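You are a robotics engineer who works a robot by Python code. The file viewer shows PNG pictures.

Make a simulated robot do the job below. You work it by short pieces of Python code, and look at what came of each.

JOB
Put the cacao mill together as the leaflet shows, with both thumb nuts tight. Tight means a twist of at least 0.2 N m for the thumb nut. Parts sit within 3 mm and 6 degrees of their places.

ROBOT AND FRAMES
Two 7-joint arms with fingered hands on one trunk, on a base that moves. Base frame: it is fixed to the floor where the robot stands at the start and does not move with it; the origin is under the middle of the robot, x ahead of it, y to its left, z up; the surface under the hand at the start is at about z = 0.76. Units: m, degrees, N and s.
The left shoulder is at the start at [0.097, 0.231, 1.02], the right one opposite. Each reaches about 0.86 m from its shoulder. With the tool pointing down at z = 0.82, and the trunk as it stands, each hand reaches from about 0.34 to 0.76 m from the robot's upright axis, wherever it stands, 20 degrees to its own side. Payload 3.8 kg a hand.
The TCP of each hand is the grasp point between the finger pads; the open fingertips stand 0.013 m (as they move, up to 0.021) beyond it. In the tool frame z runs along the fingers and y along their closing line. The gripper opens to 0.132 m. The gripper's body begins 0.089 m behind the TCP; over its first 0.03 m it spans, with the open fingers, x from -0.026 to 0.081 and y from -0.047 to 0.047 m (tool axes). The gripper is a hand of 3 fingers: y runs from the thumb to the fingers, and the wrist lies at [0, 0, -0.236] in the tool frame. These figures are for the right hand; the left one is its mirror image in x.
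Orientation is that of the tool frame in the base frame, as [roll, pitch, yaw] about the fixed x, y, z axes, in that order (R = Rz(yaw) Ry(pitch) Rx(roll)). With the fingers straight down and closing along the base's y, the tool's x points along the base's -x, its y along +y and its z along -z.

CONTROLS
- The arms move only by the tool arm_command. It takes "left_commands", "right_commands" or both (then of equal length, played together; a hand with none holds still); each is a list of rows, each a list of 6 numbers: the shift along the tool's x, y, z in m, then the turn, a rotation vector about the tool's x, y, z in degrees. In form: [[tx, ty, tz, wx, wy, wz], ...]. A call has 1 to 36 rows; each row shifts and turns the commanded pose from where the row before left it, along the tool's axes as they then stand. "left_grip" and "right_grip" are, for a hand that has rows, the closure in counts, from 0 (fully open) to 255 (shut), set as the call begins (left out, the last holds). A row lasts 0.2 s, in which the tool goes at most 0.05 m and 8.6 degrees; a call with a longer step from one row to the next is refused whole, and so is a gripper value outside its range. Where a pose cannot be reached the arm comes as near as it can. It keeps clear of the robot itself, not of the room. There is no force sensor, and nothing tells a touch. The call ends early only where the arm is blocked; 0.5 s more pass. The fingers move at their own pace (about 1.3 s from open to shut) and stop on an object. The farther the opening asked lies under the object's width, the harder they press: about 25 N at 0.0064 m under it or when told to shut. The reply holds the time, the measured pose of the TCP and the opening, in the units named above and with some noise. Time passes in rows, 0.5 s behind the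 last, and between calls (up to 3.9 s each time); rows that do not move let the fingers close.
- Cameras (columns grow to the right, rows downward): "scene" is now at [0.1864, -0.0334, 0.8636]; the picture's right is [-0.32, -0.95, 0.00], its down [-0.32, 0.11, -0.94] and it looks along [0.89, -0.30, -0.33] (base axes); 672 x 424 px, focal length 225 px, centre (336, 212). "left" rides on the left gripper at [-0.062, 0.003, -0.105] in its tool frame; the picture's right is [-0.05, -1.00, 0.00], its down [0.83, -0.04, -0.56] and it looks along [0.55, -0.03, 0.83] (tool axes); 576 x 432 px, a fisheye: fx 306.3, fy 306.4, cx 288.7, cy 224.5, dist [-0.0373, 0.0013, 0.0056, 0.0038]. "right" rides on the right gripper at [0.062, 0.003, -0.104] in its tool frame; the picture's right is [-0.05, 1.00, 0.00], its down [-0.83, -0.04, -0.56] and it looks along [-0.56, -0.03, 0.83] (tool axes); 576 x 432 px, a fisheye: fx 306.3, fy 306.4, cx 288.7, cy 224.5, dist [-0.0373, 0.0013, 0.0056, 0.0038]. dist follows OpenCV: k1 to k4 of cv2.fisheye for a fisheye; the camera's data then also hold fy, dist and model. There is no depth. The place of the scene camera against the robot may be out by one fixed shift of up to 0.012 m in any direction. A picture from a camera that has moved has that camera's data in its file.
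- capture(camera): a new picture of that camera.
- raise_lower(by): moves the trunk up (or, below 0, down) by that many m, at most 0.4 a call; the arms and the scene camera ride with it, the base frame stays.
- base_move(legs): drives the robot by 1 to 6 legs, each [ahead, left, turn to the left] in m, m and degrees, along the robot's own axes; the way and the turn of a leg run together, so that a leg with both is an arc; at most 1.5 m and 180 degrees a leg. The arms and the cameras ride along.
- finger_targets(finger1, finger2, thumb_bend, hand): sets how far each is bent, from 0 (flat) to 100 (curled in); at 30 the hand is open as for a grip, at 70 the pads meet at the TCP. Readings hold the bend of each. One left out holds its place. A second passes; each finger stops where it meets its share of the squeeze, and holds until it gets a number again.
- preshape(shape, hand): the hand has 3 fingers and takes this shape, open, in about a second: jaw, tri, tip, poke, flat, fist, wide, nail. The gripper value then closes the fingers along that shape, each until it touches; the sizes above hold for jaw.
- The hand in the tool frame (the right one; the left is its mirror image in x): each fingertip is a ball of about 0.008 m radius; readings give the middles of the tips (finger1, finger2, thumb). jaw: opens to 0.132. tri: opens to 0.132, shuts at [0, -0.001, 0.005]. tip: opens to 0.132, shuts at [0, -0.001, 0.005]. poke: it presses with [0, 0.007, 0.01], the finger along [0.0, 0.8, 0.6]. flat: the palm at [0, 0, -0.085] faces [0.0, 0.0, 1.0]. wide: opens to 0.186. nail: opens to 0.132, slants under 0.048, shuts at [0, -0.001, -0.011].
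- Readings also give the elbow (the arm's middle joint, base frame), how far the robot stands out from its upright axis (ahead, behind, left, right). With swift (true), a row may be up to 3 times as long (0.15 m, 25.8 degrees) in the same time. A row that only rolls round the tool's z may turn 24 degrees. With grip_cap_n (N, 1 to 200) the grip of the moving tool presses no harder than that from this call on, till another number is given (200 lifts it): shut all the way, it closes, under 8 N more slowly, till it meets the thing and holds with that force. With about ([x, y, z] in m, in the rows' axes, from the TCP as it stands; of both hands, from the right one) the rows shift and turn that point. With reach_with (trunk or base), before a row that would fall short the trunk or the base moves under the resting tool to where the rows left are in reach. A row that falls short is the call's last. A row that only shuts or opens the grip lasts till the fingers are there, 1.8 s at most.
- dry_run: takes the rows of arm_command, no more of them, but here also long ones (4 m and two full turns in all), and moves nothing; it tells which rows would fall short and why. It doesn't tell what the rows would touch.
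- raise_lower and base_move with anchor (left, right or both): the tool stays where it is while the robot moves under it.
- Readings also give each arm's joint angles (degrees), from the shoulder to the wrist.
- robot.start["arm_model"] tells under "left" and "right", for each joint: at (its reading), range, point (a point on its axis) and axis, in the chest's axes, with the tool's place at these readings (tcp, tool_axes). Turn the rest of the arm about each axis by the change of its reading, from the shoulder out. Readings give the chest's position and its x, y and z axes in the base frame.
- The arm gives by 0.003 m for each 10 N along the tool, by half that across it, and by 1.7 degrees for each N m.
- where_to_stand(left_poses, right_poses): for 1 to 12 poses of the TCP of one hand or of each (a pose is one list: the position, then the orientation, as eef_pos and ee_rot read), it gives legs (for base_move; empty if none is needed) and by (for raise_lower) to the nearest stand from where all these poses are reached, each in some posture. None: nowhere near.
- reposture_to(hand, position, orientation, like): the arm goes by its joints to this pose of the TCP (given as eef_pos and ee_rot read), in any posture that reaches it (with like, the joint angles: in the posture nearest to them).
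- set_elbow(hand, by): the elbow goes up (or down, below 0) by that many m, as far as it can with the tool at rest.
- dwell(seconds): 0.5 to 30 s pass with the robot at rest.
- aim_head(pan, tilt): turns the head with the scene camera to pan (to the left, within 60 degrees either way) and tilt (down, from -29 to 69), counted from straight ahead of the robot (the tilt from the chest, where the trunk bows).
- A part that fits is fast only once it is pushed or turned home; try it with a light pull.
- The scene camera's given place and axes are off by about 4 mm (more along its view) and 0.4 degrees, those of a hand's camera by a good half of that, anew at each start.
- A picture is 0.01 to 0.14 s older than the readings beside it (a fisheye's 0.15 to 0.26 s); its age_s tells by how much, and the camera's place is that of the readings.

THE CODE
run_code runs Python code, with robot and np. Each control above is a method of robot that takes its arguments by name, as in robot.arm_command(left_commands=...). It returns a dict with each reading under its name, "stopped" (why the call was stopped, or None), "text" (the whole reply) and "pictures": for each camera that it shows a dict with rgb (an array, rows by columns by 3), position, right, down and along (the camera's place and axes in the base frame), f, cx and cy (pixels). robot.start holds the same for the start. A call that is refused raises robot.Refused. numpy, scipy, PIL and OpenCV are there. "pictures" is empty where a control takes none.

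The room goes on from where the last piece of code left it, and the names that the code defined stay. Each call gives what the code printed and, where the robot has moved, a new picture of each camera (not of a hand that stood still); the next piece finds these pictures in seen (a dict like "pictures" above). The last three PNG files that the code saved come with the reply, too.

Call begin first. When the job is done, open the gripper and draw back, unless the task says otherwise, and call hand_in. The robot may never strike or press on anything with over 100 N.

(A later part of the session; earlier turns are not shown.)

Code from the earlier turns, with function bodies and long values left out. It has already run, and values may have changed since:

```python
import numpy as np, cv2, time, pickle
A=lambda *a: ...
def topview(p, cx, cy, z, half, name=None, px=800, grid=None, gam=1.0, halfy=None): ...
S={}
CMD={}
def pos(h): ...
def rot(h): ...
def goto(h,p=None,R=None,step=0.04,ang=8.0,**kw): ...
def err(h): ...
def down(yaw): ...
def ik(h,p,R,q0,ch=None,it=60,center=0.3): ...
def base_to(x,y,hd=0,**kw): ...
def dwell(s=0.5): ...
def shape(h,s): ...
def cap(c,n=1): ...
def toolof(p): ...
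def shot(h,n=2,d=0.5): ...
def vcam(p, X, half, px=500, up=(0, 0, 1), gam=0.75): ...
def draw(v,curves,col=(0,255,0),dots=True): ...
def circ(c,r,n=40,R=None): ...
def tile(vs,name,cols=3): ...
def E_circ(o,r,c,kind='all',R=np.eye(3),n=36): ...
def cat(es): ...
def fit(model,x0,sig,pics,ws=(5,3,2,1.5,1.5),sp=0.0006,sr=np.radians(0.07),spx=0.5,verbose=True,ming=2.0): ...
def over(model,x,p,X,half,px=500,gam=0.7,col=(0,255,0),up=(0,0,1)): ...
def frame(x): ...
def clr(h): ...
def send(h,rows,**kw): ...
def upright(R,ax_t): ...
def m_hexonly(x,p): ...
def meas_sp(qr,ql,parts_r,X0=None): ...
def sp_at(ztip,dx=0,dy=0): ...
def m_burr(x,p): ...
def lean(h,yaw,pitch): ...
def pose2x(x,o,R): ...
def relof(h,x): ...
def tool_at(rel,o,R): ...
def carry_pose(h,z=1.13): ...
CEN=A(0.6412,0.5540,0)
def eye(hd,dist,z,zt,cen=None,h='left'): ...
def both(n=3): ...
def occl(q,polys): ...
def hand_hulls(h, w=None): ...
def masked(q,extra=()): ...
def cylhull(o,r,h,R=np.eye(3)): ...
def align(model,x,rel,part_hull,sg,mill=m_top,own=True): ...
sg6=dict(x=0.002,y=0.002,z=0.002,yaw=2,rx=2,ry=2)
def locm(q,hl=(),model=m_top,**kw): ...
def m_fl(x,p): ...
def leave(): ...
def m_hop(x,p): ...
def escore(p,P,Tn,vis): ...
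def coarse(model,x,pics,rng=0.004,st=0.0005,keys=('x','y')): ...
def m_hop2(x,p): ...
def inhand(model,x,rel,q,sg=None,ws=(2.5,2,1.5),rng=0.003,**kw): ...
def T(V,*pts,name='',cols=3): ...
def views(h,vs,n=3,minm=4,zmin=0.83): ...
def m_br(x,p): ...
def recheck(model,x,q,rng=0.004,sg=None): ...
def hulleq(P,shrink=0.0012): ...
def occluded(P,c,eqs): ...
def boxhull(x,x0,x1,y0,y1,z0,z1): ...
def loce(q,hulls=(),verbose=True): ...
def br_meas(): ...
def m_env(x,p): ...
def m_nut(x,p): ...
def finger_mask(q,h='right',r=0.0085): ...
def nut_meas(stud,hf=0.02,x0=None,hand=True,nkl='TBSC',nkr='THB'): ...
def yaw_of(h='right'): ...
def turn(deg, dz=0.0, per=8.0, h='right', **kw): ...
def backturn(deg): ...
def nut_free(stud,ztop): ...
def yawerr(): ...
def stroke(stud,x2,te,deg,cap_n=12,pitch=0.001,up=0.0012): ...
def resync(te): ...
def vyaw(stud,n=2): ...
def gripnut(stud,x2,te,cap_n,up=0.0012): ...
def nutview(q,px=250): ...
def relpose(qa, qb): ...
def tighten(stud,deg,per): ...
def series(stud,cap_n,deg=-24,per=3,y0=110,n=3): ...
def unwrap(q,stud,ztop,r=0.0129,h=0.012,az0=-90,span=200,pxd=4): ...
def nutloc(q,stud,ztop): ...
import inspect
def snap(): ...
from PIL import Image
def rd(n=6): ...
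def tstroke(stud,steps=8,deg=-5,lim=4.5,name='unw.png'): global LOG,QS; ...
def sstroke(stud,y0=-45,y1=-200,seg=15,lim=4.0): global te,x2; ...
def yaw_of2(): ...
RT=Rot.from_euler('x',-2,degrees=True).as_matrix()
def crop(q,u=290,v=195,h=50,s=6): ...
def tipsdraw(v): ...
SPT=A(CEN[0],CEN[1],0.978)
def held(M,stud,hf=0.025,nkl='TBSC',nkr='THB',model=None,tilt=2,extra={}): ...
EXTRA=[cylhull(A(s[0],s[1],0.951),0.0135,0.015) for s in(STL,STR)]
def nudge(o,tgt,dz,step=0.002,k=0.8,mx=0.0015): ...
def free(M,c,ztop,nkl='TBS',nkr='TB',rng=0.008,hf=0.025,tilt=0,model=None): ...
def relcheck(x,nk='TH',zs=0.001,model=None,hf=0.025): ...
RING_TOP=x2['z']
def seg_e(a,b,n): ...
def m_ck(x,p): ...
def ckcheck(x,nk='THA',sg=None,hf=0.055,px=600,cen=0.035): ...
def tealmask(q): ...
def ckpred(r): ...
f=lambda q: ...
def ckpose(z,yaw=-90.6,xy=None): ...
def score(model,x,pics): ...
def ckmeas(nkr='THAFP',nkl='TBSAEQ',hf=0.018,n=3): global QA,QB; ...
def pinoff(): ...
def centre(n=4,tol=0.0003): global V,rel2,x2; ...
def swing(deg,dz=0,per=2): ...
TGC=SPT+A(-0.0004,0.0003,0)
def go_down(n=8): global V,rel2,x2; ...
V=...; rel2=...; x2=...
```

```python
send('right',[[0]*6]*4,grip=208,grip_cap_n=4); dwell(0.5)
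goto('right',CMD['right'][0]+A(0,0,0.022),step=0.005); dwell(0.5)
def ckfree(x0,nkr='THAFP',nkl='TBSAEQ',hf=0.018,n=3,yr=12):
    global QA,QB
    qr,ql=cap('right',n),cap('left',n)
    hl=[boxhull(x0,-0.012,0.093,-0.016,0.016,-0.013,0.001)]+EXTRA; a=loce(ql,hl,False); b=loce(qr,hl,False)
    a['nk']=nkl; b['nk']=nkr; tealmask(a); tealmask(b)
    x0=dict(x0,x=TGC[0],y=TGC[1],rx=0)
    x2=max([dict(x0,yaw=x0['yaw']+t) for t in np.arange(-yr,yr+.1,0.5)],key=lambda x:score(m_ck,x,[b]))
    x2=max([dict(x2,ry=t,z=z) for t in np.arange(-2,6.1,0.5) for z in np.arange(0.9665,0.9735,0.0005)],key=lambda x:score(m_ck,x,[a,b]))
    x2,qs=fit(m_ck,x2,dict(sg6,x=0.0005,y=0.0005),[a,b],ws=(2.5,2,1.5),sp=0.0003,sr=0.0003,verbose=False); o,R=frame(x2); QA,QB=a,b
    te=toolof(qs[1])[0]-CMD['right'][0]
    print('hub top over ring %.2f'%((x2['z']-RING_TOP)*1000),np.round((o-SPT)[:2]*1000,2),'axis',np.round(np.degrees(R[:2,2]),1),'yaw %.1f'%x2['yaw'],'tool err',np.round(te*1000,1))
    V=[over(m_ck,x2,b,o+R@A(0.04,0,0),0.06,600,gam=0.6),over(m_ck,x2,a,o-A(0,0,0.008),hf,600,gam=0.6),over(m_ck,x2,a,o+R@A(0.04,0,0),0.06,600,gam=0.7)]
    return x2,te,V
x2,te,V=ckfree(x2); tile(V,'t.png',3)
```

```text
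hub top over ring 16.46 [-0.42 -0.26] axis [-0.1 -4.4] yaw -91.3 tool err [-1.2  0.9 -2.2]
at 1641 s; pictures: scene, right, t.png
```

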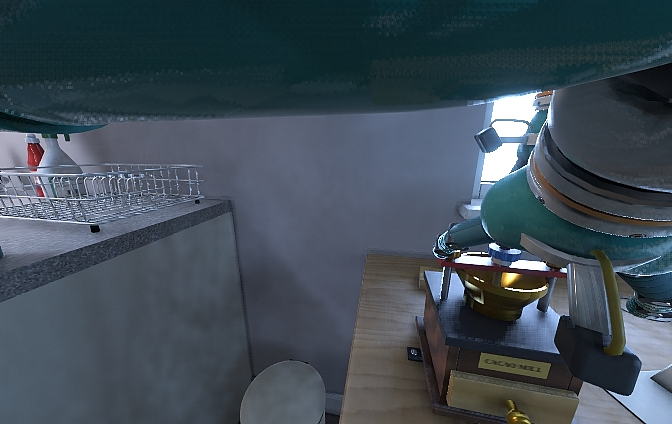

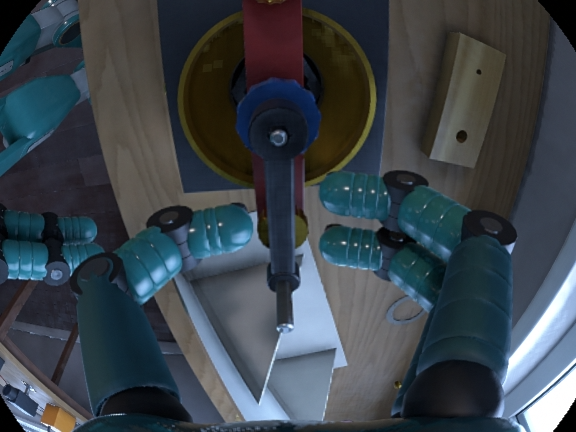

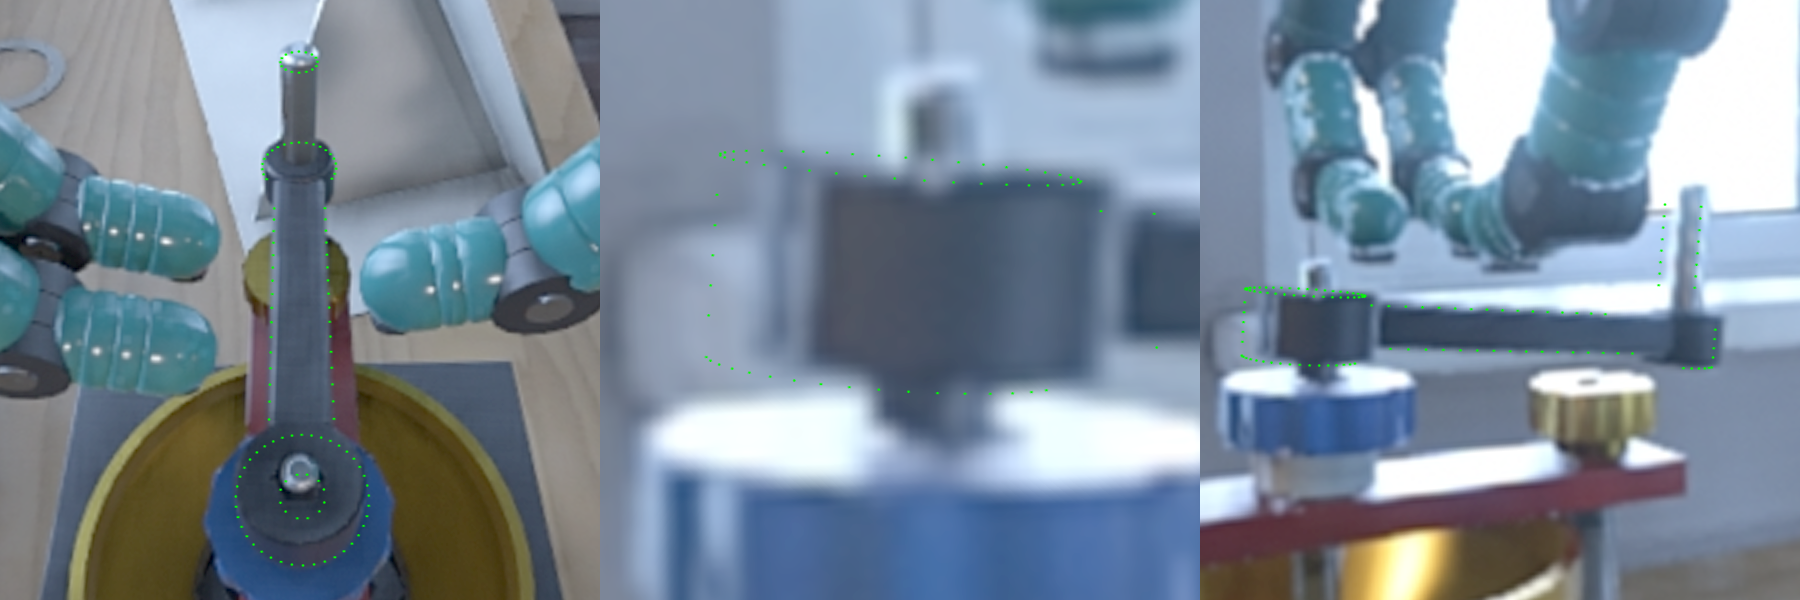

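```python
resync(te)
R=down(-90); PS=A(0,0.0028,0); c=A(CEN[0],CEN[1]-0.0015,0)
goto('right',A(CMD['right'][0][0],CMD['right'][0][1],1.03),step=0.02); goto('right',c+A(0,0,1.04)-R@PS,R)
shape('right','jaw'); send('right',[[0]*6]*4,grip=249,grip_cap_n=10); print(S['right_width'],S['right_fingertips'])
goto('right',c+A(0,0,0.998)-R@PS,R,step=0.012); dwell(0.5)
def ckfree(x0,nkr='THAFP',nkl='TBSAEQ',hf=0.02,n=3,yr=6):
    global QA,QB
    qr,ql=cap('right',n),cap('left',n)
    hl=[boxhull(x0,-0.012,0.093,-0.016,0.016,-0.013,0.001)]+EXTRA; a=loce(ql,hl,False); b=loce(qr,hl,False)
    a['nk']=nkl; b['nk']=nkr; tealmask(a); tealmask(b)
    x0=dict(x0,x=TGC[0],rx=0)
    x2=max([dict(x0,yaw=x0['yaw']+t) for t in np.arange(-yr,yr+.1,0.5)],key=lambda x:score(m_ck,x,[b]))
    x2=max([dict(x2,ry=t,z=z,y=CEN[1]+y) for t in np.arange(-2,6.1,1) for z in np.arange(0.9665,0.9735,0.0007) for y in np.arange(-0.0035,0.0011,0.0007)],key=lambda x:score(m_ck,x,[a,b]))
    x2,qs=fit(m_ck,x2,dict(sg6,x=0.001,y=0.001),[a,b],ws=(2.5,2,1.5),sp=0.0003,sr=0.0003,verbose=False); o,R=frame(x2); QA,QB=a,b
    te=toolof(qs[1])[0]-CMD['right'][0]
    print('hub top over ring %.2f'%((x2['z']-RING_TOP)*1000),np.round((o-SPT)[:2]*1000,2),'axis',np.round(np.degrees(R[:2,2]),1),'yaw %.1f'%x2['yaw'],'tool err',np.round(te*1000,1))
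    V=[over(m_ck,x2,b,o+R@A(0.03,0,0),0.055,600,gam=0.6),draw(over(m_ck,x2,a,A(CEN[0],CEN[1],0.96),0.025,600,gam=0.6),[circ(SPT,0.0028,12)],(255,0,0)),over(m_ck,x2,a,o+R@A(0.04,0,0),0.06,600,gam=0.7)]
    return x2,te,V
x2,te,V=ckfree(x2); tile(V,'t.png',3)
```

```text
0.0024 [[0.012, 0.0091, 0.005], [-0.0129, 0.0086, 0.0052], [0.0002, -0.0109, 0.004]]
hub top over ring 16.05 [-0.27 -3.5 ] axis [-0.3 -4.3] yaw -91.2 tool err [ 1.3 -1.5  0.6]
at 1651 s; pictures: scene, right, t.png
```

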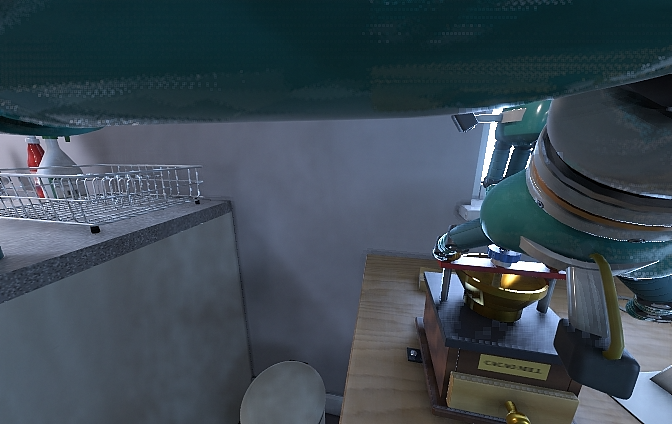

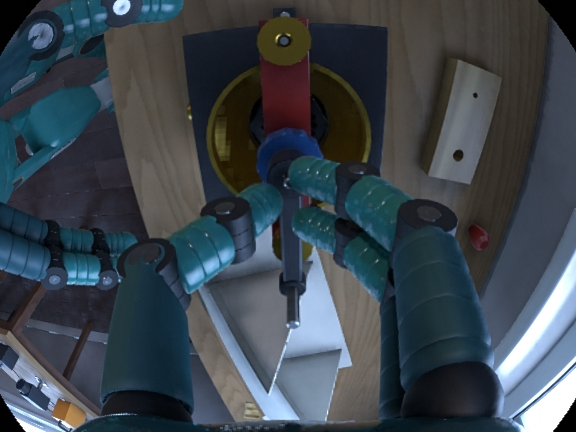

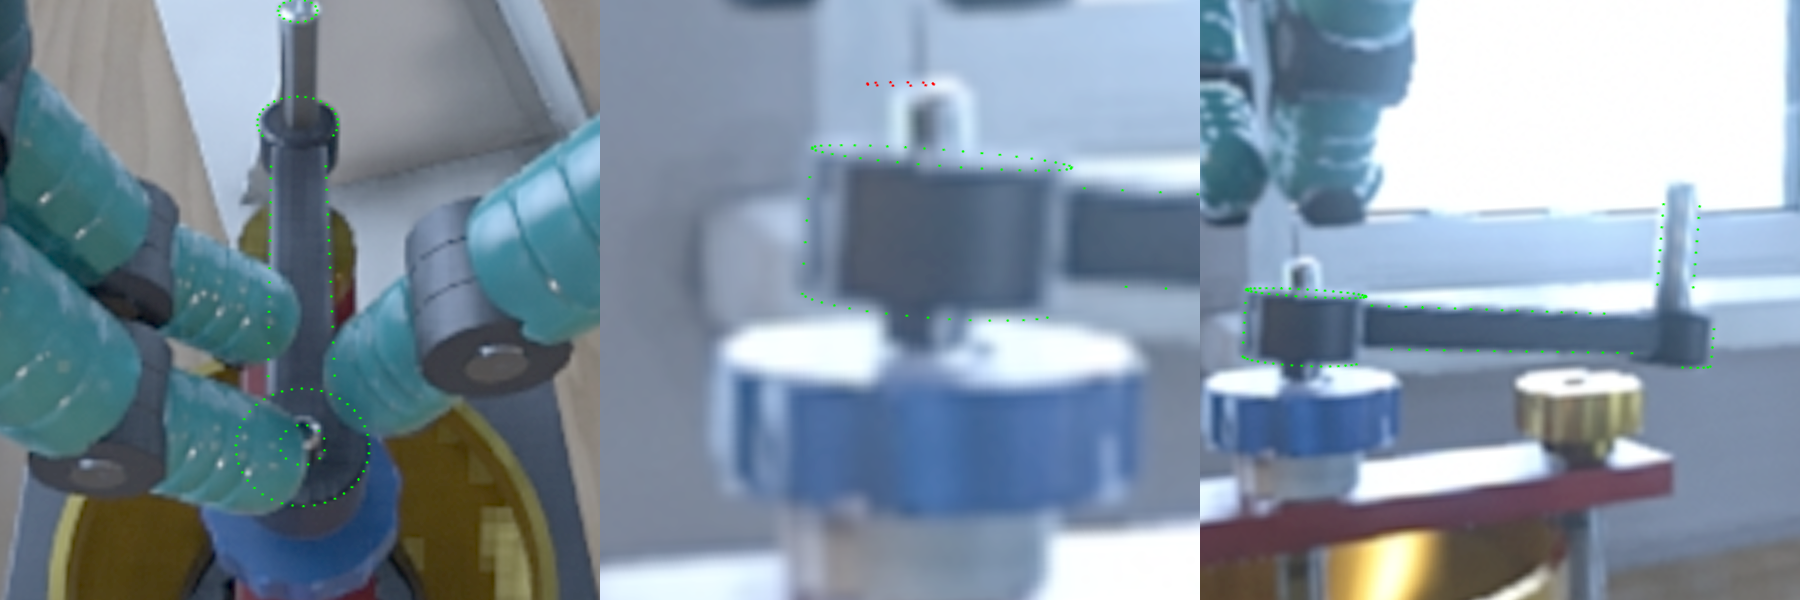

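```python
goto('right',CMD['right'][0]+A(-0.0013,0.0005,0),step=0.001)
goto('right',CMD['right'][0]+A(0,0,-0.009),step=0.003); VV=[]
for i in range(7):
    goto('right',CMD['right'][0]+A(0,0,-0.0015),step=0.0015); e=err('right')[0]; print(round(pos('right')[2],4),np.round(e,1),S['right_width'],end=' ')
    x2,te,V=ckfree(x2,nkr='AFP',n=2,yr=3); VV.append(V[1])
    if e[2]>4: break
tile(VV,'t.png',4)
```

```text
0.9862 [ 0.3 -0.3 -1.3] 0.0026 hub top over ring 15.89 [-0.28 -3.13] axis [ 0.2 -4.3] yaw -91.3 tool err [ 0.5 -0.6  1.2]
0.9884 [ 0.6 -1.4  2.4] 0.0026 hub top over ring 16.16 [-0.4  -2.94] axis [-0.2 -4.2] yaw -91.4 tool err [ 0.2 -0.6  1.6]
0.9861 [-0.9 -0.8  1.6] 0.0031 hub top over ring 15.93 [-0.5  -2.83] axis [ 0.4 -3.6] yaw -91.2 tool err [ 0.4 -0.4  2. ]
0.9847 [ 0.2 -0.1  1.7] 0.0031 hub top over ring 14.19 [-0.45 -3.15] axis [ 0.6 -2.9] yaw -91.3 tool err [ 0.4 -0.3  1.6]
0.9822 [1.  0.7 0.7] 0.0029 hub top over ring 13.23 [ 0.16 -3.03] axis [ 1.4 -3. ] yaw -91.5 tool err [0.2 0.  2. ]
0.9818 [1.1 0.6 1.8] 0.0032 hub top over ring 11.70 [ 0.13 -2.76] axis [ 1.2 -1.1] yaw -92.1 tool err [ 0.7 -0.   2.3]
0.9822 [ 1.1 -0.   3.7] 0.0034 hub top over ring 12.04 [ 0.13 -1.79] axis [ 0.  -0.4] yaw -92.0 tool err [1.  0.2 3.1]
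at 1656 s; pictures: scene, right
```

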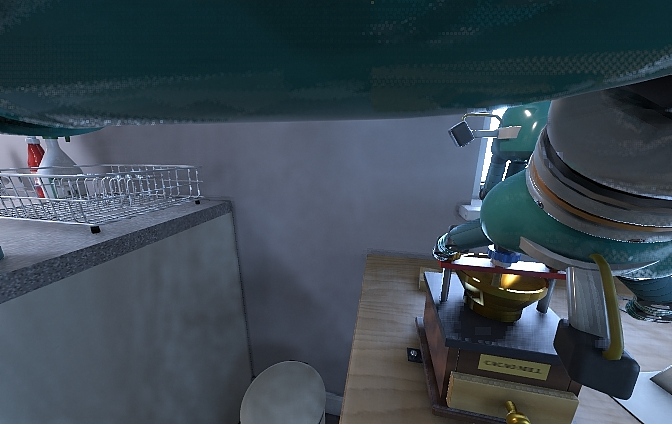

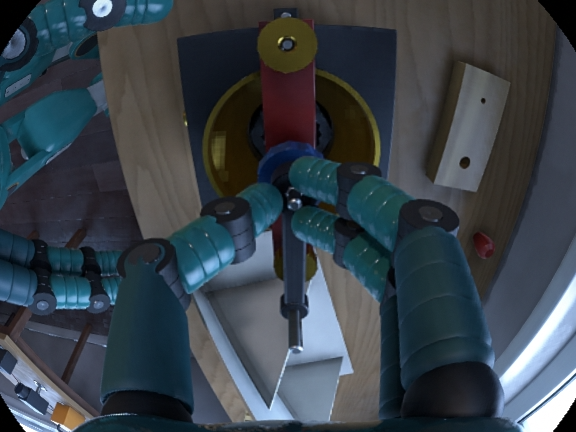

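```python
VV=[V[1]]
goto('right',CMD['right'][0]+A(-0.0003,0.002,-0.001),step=0.0007); dwell(0.5); print(np.round(err('right')[0],1),end=' ')
x2,te,V=ckfree(x2,nkr='AFP',n=2,yr=3); VV.append(V[1])
goto('right',CMD['right'][0]+A(0,0,-0.0015),step=0.0007); dwell(0.5); print(np.round(err('right')[0],1),end=' ')
x2,te,V=ckfree(x2,nkr='AFP',n=2,yr=3); VV.append(V[1])
goto('right',CMD['right'][0]+A(0,0,0.008),step=0.001); goto('right',CMD['right'][0]+A(0,0,0.02),step=0.005); dwell(1.0)
x2,te,V=ckfree(x2,nkr='AFP',n=2,yr=3); tile(VV+V,'t.png',3)
```

```text
[ 1.2 -0.7  3.3] hub top over ring 12.10 [-0.45 -1.1 ] axis [-0.8  0.2] yaw -91.4 tool err [ 0.6 -0.9  4. ]
[ 1.3 -0.6  4.6] hub top over ring 12.12 [-0.45 -1.15] axis [-0.8  0.2] yaw -91.4 tool err [ 0.6 -0.7  5.5]
hub top over ring 12.01 [-0.1  -3.09] axis [ 0.6 -2.8] yaw -91.9 tool err [ 1.1 -0.9  0.8]
at 1663 s; pictures: scene, right, t.png
```

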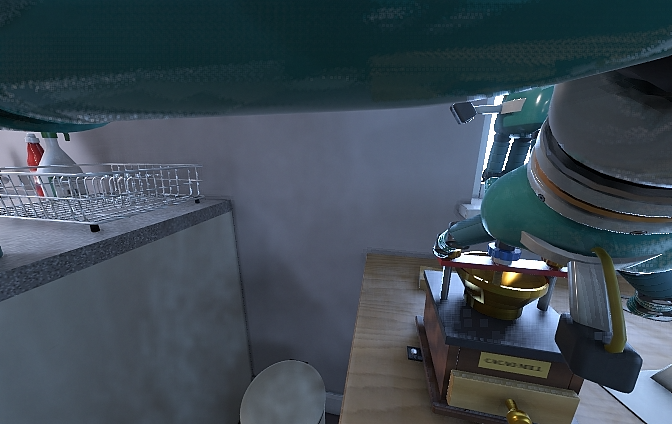

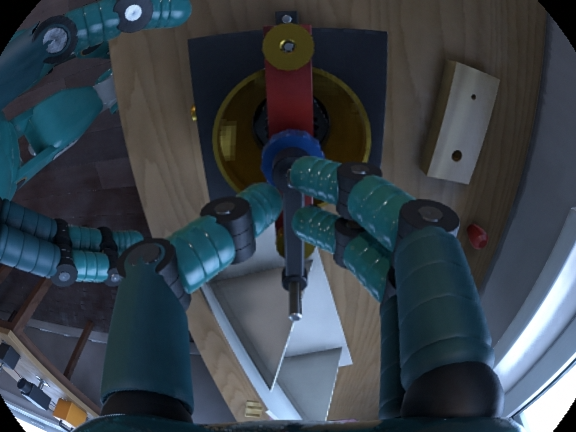

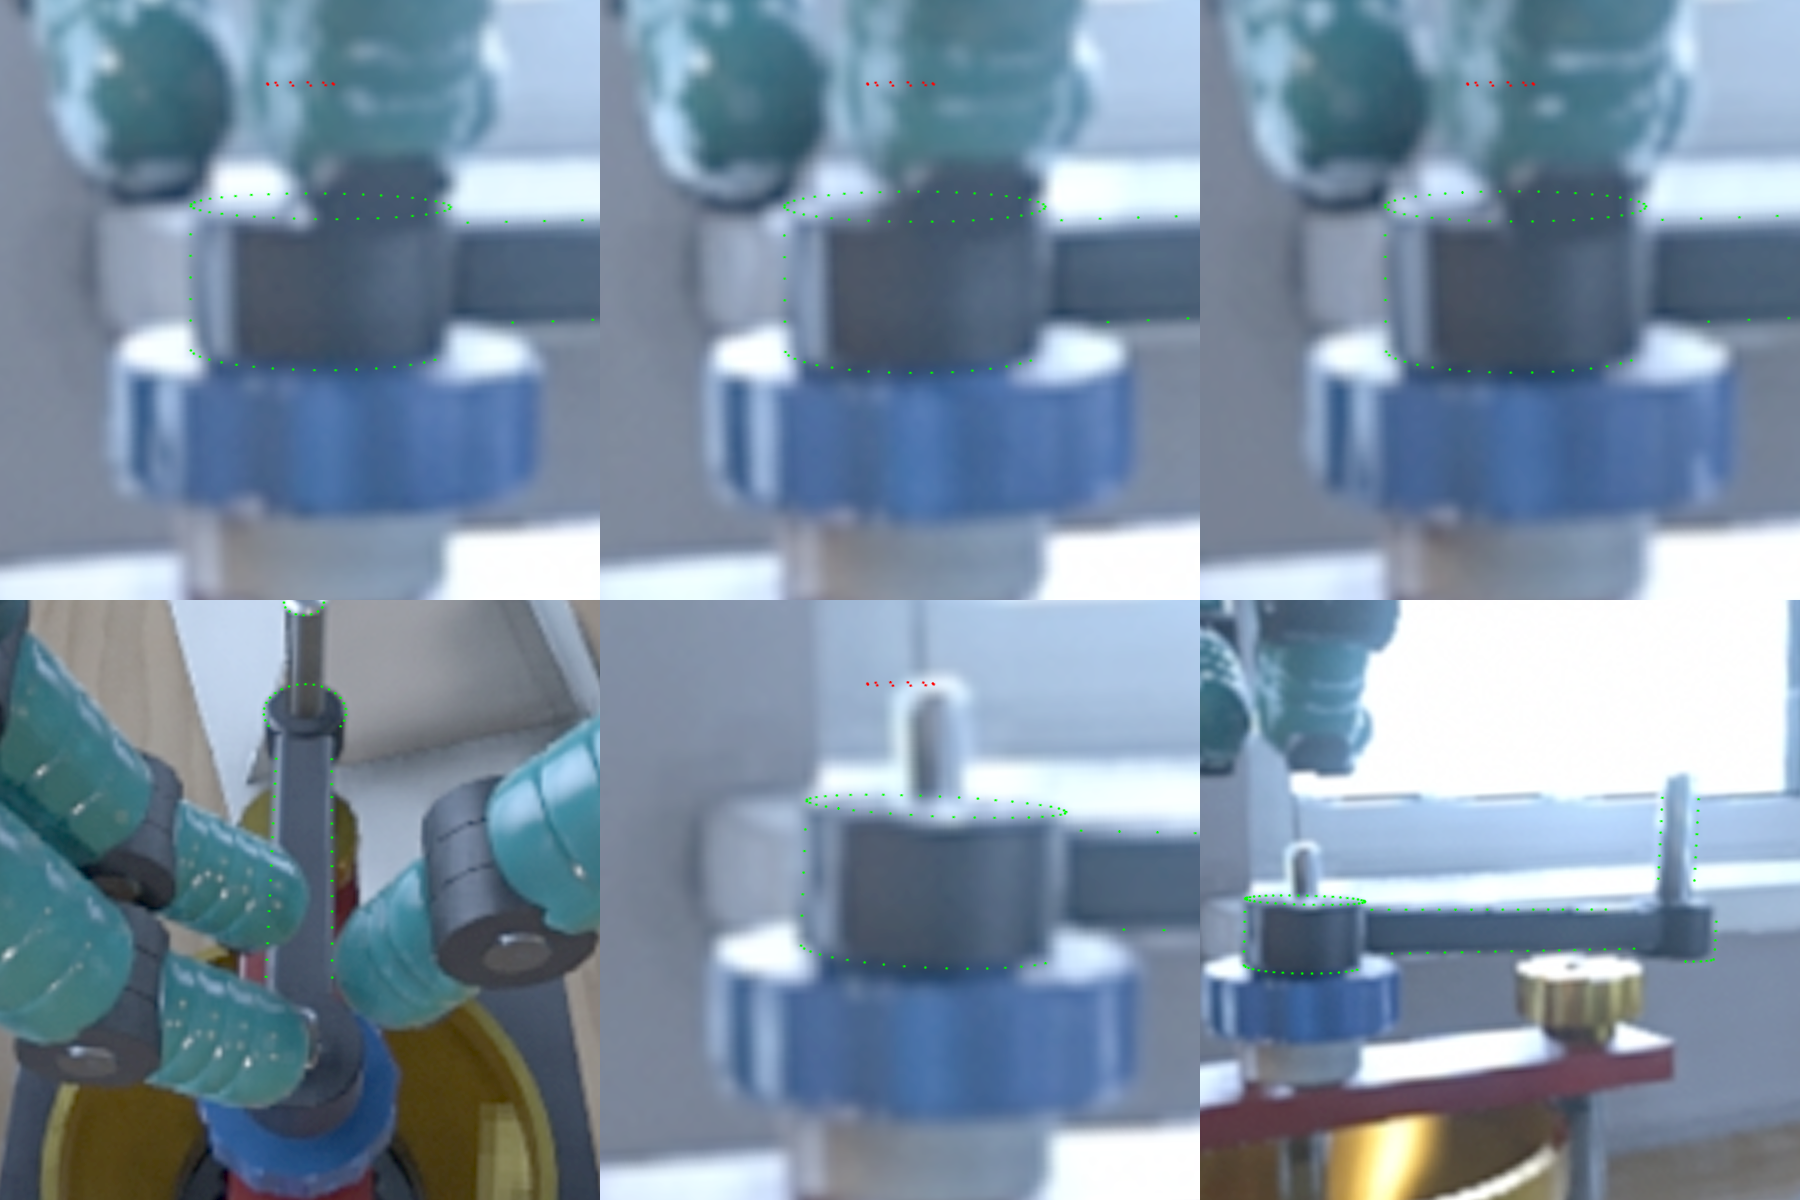

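```python
CKX=dict(x2); resync(te); print(CKX)
goto('right',A(CEN[0]+0.01,CEN[1],1.03),step=0.02); goto('right',A(0.703,0.548,1.03),down(0)); goto('right',A(0.703,0.548,0.95),step=0.015); dwell(0.5); print(clr('right'))
q=masked(cap('right',6)); o,Rk=frame(CKX)
tile([vcam(q,o,0.013,700,up=(1,0,0)) if 'up' in inspect.signature(vcam).parameters else vcam(q,o,0.013,700)],'t.png',1); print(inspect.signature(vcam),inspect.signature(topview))
```

```text
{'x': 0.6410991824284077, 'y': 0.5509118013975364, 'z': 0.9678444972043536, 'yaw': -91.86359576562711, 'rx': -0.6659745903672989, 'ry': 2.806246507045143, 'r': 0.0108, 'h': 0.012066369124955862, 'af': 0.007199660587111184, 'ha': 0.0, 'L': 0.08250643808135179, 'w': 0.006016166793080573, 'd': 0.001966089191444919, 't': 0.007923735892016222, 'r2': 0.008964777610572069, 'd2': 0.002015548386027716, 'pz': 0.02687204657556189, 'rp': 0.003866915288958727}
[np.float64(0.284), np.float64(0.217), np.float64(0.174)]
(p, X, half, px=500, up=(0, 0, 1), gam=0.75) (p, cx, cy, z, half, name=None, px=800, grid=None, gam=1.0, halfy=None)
at 1669 s; pictures: scene, right, t.png
```

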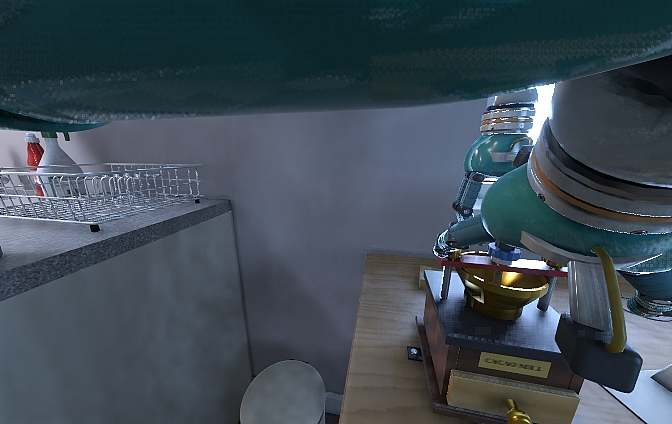

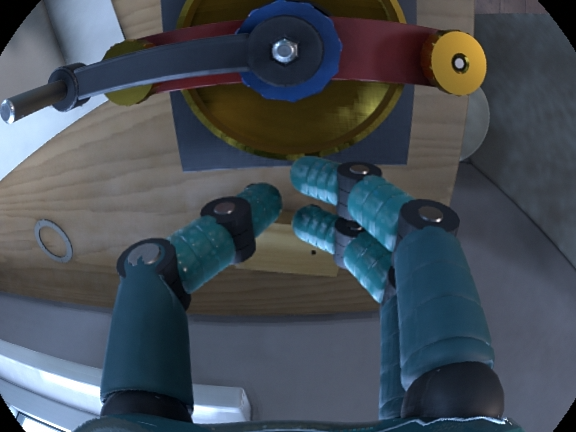

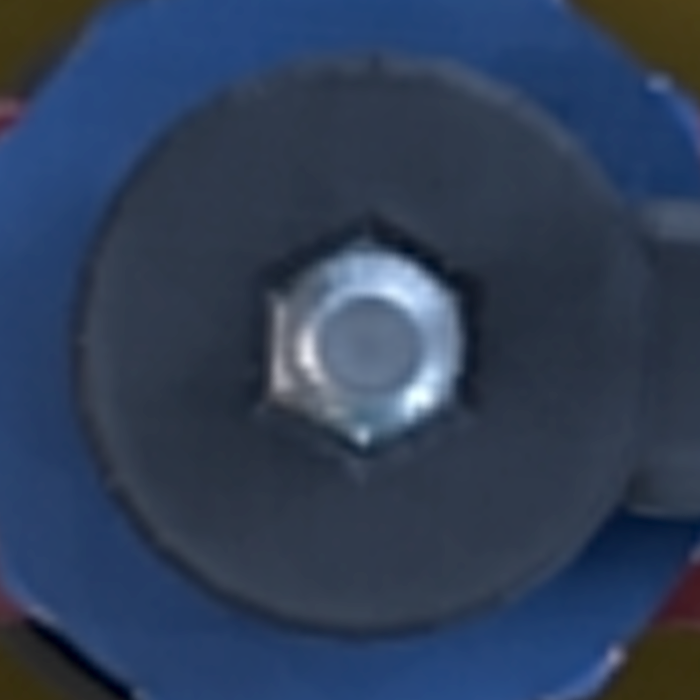

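```python
goto('right',A(0.703,0.548,1.04),step=0.02); leave()
base_to(0.10,0.62,24); base_to(0.10,0.02,24); base_to(0.20,0.02,24); print(S['robot x, y, heading'],S['stopped'])
CP=A(0.907,-0.156,0.77)
for pt in(0,5,10):
    q,e,m,el=ik('right',A(CP[0],CP[1],0.772),lean('right',0,pt),S['right_joint angles']); print(pt,np.round(q),round(e,4),round(m),el)
R=lean('right',0,6)
goto('right',A(0.82,-0.19,1.05),R,grip=185); goto('right',A(0.85,-0.17,0.87),step=0.03); print(clr('right'),S['right_joint angles'],S['right_elbow'])
q1=masked(shot('right'))
goto('right',A(0.85,-0.16,0.81),lean('right',0,22),step=0.02); q2=masked(shot('right')); print(clr('right'))
tile([vcam(q,CP,0.022,600) for q in(q1,q2)],'t.png',2)
```

```text
[ 0.2028  0.0186 24.3   ] None
0 [ 69.  53. -67.  41.  88. -73. -65.] 0.0 39 [ 0.6372 -0.2509  1.0958]
5 [ 67.  58. -68.  53.  85. -67. -57.] 0.0 48 [ 0.6313 -0.2799  1.1022]
10 [ 66.  62. -70.  61.  81. -62. -50.] 0.0 53 [ 0.6255 -0.3006  1.1081]
[np.float64(0.389), np.float64(0.206), np.float64(0.193)] [96.3, 78.0, -109.0, 84.6, 102.6, -56.6, -44.0] [ 0.6149 -0.3314  1.2409]
[np.float64(0.381), np.float64(0.148), np.float64(0.148)]
at 1692 s; pictures: scene, right, left, t.png
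```

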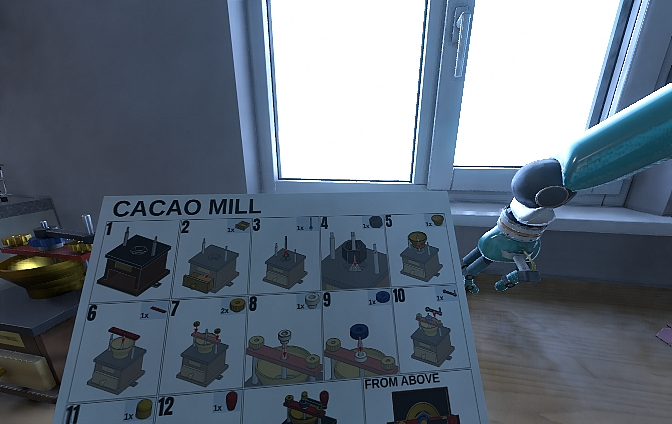

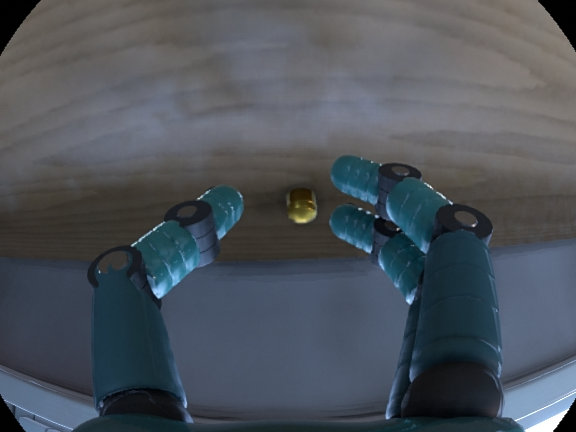

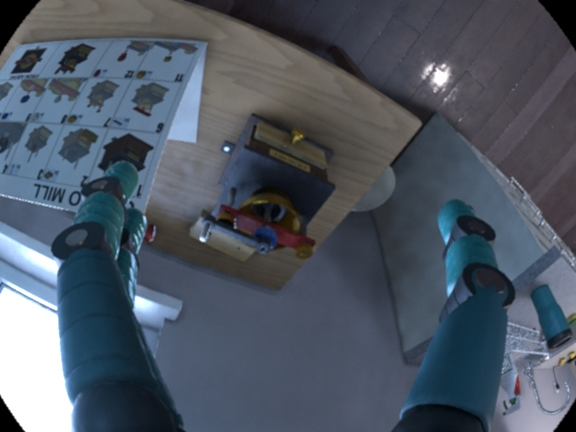

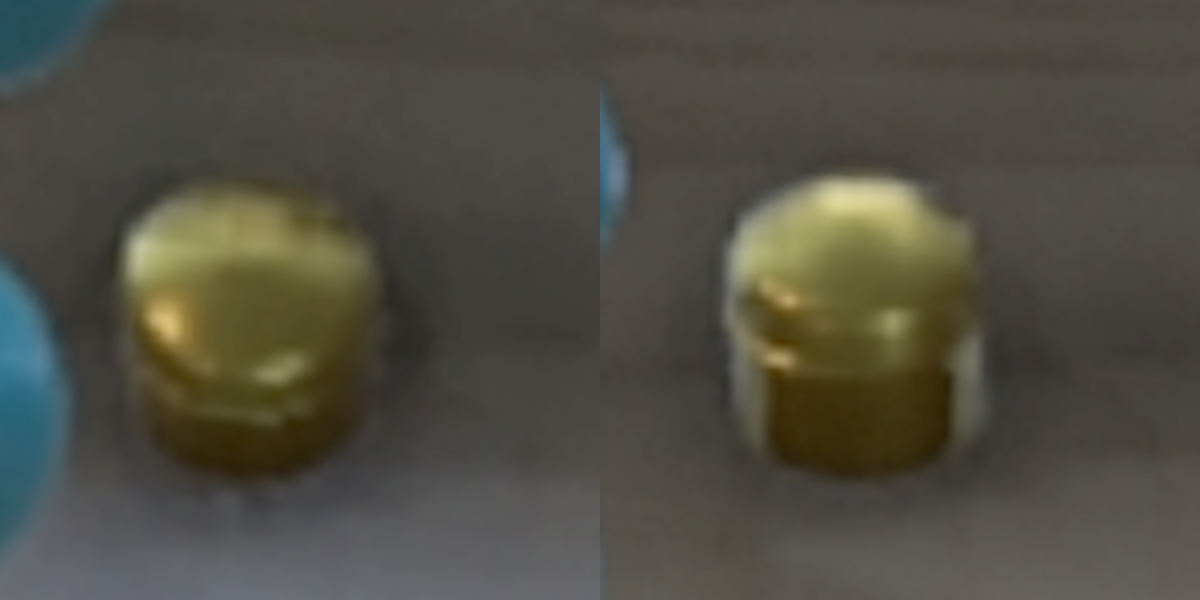

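```python
goto('right',A(0.885,-0.15,0.81),lean('right',0,8),step=0.02); q3=masked(shot('right'))
goto('right',A(0.87,-0.19,0.805),lean('right',50,25),step=0.02); q4=masked(shot('right'))
def E_rev(o,R,c,r,z):
    cl=R.T@(c-o); rho=np.hypot(cl[0],cl[1]); ph=np.arctan2(cl[1],cl[0])
    rm,zm=(r[1:]+r[:-1])/2,(z[1:]+z[:-1])/2; nr,nz=np.diff(z),-np.diff(r); L=np.hypot(nr,nz); nr,nz=nr/L,nz/L
    cs=(rm-nz*(cl[2]-zm)/np.maximum(nr,1e-6))/rho; ok=np.abs(cs)<0.995; dl=np.arccos(np.clip(cs,-0.995,0.995)); es=[]
    for s in(-1,1):
        a=ph+s*dl; P=np.c_[rm*np.cos(a),rm*np.sin(a),zm]; N=np.c_[nr*np.cos(a),nr*np.sin(a),nz]; Tn=np.cross(N,P-cl); Tn/=np.linalg.norm(Tn,axis=1)[:,None]
        es.append((o+P@R.T,Tn@R.T,ok))
    return es
def m_cap(x,p):
    c=p['position']; o,R=frame(x); k=p.get('nk','SDB'); es=[]
    if 'S' in k: es+=E_rev(o,R,c,np.full(8,x['r']),np.linspace(0.001,x['h1'],8))
    if 'D' in k:
        t=np.radians(np.linspace(0,88,18)); es+=E_rev(o,R,c,x['r']*np.cos(t),x['h1']+(x['h']-x['h1'])*np.sin(t))
    if 'B' in k: es.append(E_circ(o,x['r']-0.0002,c,'near',R,30))
    return es
CAP=dict(x=0.905,y=-0.1525,z=0.7605,yaw=0,rx=0,ry=0,r=0.0093,h1=0.012,h=0.017)
pics=[q1,q2,q3,q4]
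x0=coarse(m_cap,CAP,[q2,q3],0.005,0.0005)
xc,qs=fit(m_cap,x0,dict(x=0.003,y=0.003,z=0.001,r=0.001,h1=0.003,h=0.003),pics,ws=(3,2.5,2,1.5))
tile([over(m_cap,xc,q,frame(xc)[0]+A(0,0,0.008),0.018,450) for q in qs],'t.png',4)
```

```text
x=0.9064(0.0006) y=-0.1527(0.0004) z=0.7605(0.0006) r=0.0095(0.0001) h1=0.0104(0.0004) h=0.0182(0.0004)
  views: ['25/0.27', '45/0.22', '36/0.18', '49/0.20'] dpos mm [0.3 0.6 0.4 0.4]
at 1696 s; pictures: scene, right, t.png
```

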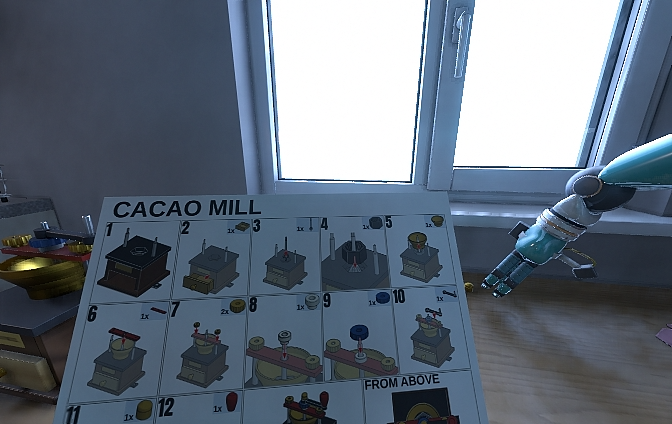

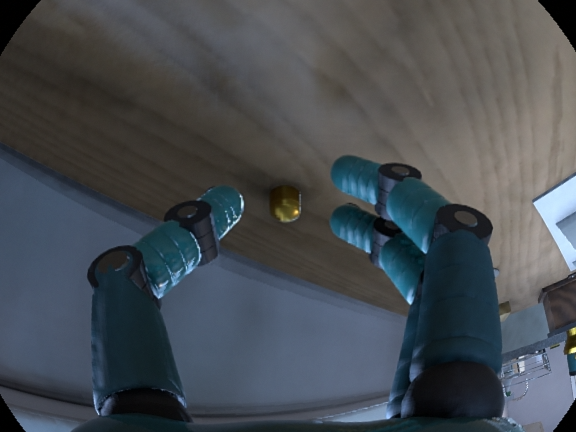

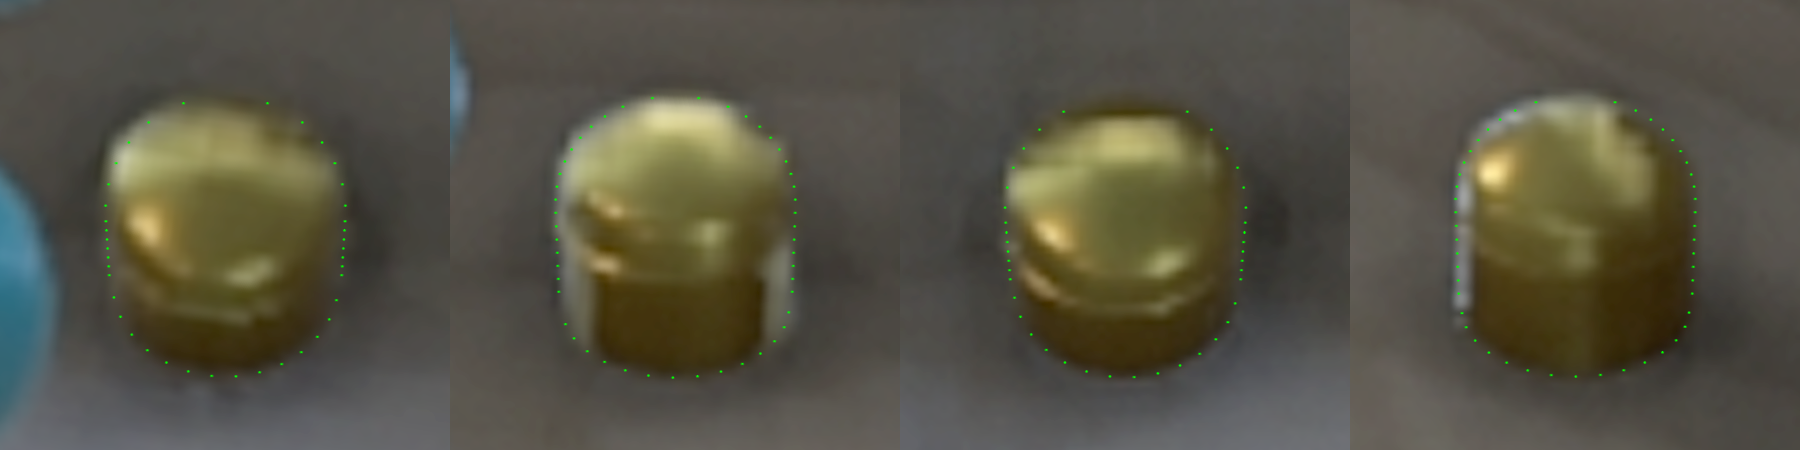

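```python
CAP=dict(xc,h1=0.011); c=frame(CAP)[0]
R0=down(0); R=lean('right',0,4)@RT; PT=A(0,0.0015,-0.011)
goto('right',A(0.86,-0.16,0.84),R,step=0.02); shape('right','nail'); send('right',[[0]*6]*4,grip=196,grip_cap_n=10)
goto('right',A(c[0],c[1],0.82)-R@PT,R,step=0.015); goto('right',A(c[0],c[1],0.785)-R@PT,R,step=0.01); dwell(0.5)
def revcheck(model,x,nk,sg=None,hf=0.022,zc=0.009,pt_=None):
    q=masked(cap('right',3)); q['nk']=nk; tealmask(q)
    x1=coarse(model,x,[q],0.003,0.0005)
    x1,qs=fit(model,x1,sg or dict(x=0.003,y=0.003,z=0.0005),[q],ws=(2.5,2,1.5),sp=0,sr=0,verbose=False)
    pt,Rt=toolof(q); o,Ro=frame(x1); r=Rt.T@(o-pt); Rr=Rt.T@Ro
    t=(PT[2]-r[2])/Rr[2,2]; g=r+t*Rr[:,2]
    print('base in tool',np.round(r*1000,1),'axis at tips',np.round(g[:2]*1000,1),'tips over base %.1f'%(t*1000),'at',o,'tilt %.1f %.1f'%(x1['rx'],x1['ry']),'err',np.round(err('right')[0],1),'w',S['right_width'])
    return x1,(r,Rr),g,over(model,x1,q,o+Ro@A(0,0,zc),hf,450)
x1,r,g,v=revcheck(m_cap,CAP,'SDB'); tile([v],'t.png',1); print(clr('right'))
```

```text
base in tool [ 2.9  1.2 14.2] axis at tips [1.1 2.1] tips over base 25.3 at [ 0.9068 -0.153   0.7608] tilt 0.0 0.0 err [ 1.6 -0.4  0.6] w 0.0311
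[np.float64(0.28), np.float64(0.202), np.float64(0.228)]
at 1704 s; pictures: scene, right, t.png
```

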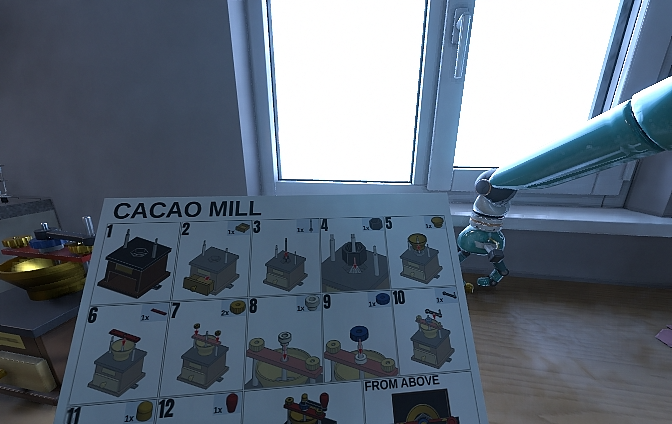

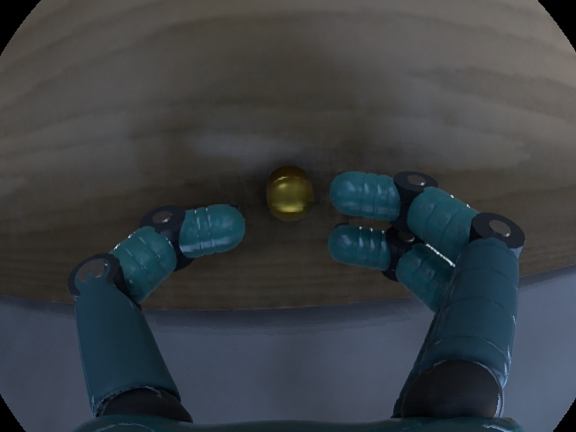

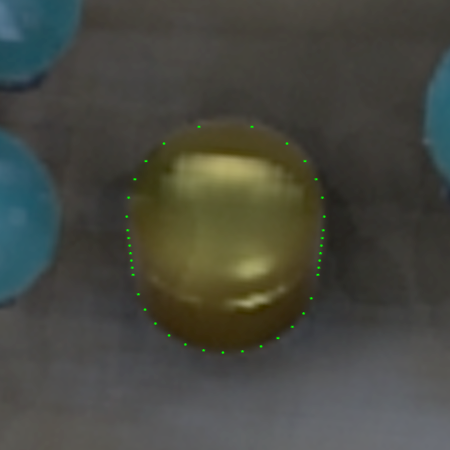

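```python
goto('right',CMD['right'][0]+R0@A(g[0]-PT[0],g[1]-PT[1],0)+A(0,0,-0.013),step=0.004); dwell(0.5)
x1,r,g,v0=revcheck(m_cap,x1,'SDB')
goto('right',CMD['right'][0]+R0@A(g[0]-PT[0],g[1]-PT[1],0)*0.7+A(0,0,-0.001),step=0.001)
for i in range(7):
    goto('right',CMD['right'][0]+A(0,0,-0.001),step=0.001); e=err('right')[0]; print(pos('right')[2],np.round(e,1))
    if (e[2]>1.2 and CMD['right'][0][2]<0.758) or CMD['right'][0][2]<0.7565: break
x1,r,g,v1=revcheck(m_cap,x1,'SDB')
tile([v0,v1],'t.png',2)
```

```text
base in tool [1.4 1.4 0. ] axis at tips [0.6 1.8] tips over base 11.0 at [ 0.9056 -0.1528  0.7619] tilt 0.0 0.0 err [ 1.1 -0.7  0.7] w 0.0311
0.7587 [ 0.8  0.3 -0.3]
0.7591 [-0.2 -1.   1.1]
0.7588 [-0.1 -1.   1.8]
base in tool [ 0.6  0.7 -3.9] axis at tips [0.2 1. ] tips over base 7.1 at [ 0.9048 -0.1531  0.7622] tilt 0.0 0.0 err [-0.1 -1.   1.8] w 0.0312
at 1708 s; pictures: scene, right, t.png
```

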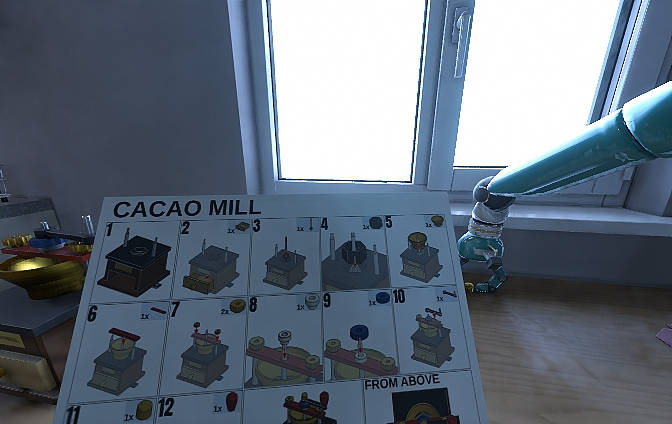

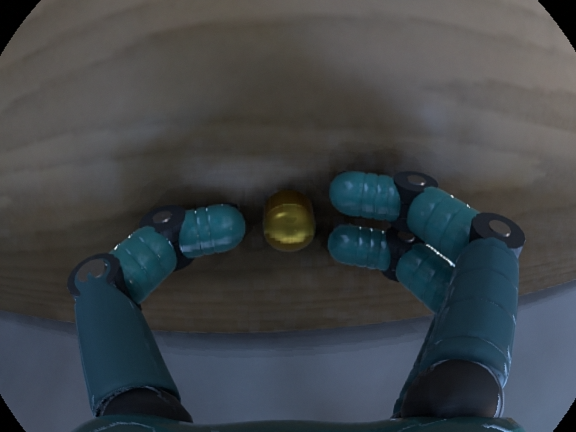

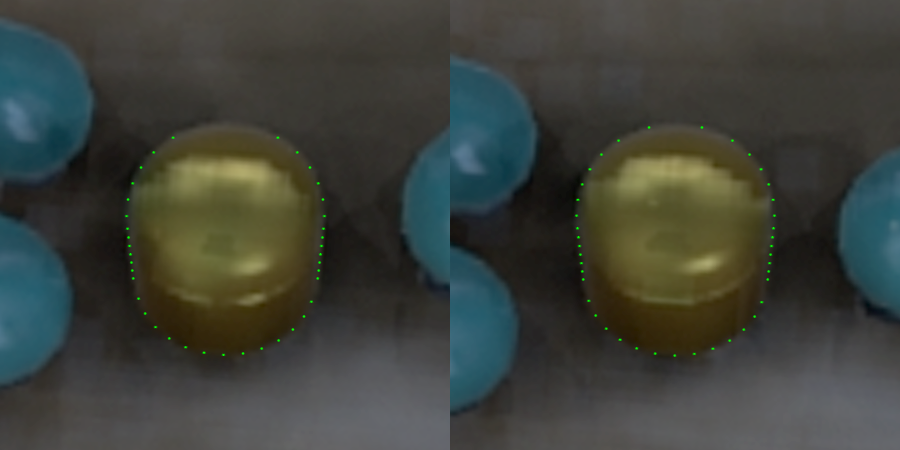

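```python
goto('right',CMD['right'][0]+A(0,0,0.0018),step=0.001)
send('right',[[0]*6]*4,grip=255,grip_cap_n=5); send('right',[[0]*6]*2,grip=255,grip_cap_n=8); print(S['right_width'],S['right_fingertips'])
SGZ=dict(x=0.003,y=0.003,z=0.0015)
x1,r,g,v0=revcheck(m_cap,x1,'SDB',SGZ)
goto('right',CMD['right'][0]+A(0,0,0.008),step=0.002); dwell(0.5)
pred=lambda M,r:pose2x(M,pos('right')+rot('right')@r[0],rot('right')@r[1])
x1,r,g,v1=revcheck(m_cap,pred(CAP,r),'SDB',SGZ); qa=cap('right',2); dwell(15); qb=cap('right',2)
x1,r,g,v2=revcheck(m_cap,x1,'SDB',SGZ); print(S['right_fingertips']); tile([v0,v1,v2],'t.png',3)
a_,b_=crop(qa,290,220).astype(float),crop(qb,290,220).astype(float); b_*=a_.mean()/b_.mean()
Image.fromarray(np.hstack([a_*1.6,b_*1.6,128+4*(b_-a_)]).clip(0,255).astype(np.uint8)).save('d.png')
```

```text
0.0091 [[0.0118, 0.0117, -0.0113], [-0.012, 0.0112, -0.0109], [-0.0007, -0.0151, -0.012]]
base in tool [ 1.   0.  -3.7] axis at tips [0.5 0.3] tips over base 7.4 at [ 0.9047 -0.1538  0.7628] tilt 0.0 0.0 err [-0.1 -0.4  1.2] w 0.0091
base in tool [ 1.1  0.2 -3.8] axis at tips [0.6 0.5] tips over base 7.3 at [ 0.9043 -0.1521  0.771 ] tilt -0.0 0.0 err [-0.   0.7  0.6] w 0.0086
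base in tool [ 0.7 -0.1 -2.9] axis at tips [0.1 0.2] tips over base 8.1 at [ 0.9048 -0.1523  0.7701] tilt -0.0 0.0 err [-0.   0.7  0.5] w 0.0086
[[0.0121, 0.011, -0.0106], [-0.0118, 0.0111, -0.0098], [-0.0007, -0.0151, -0.012]]
at 1728 s; pictures: scene, right, t.png, d.png
```

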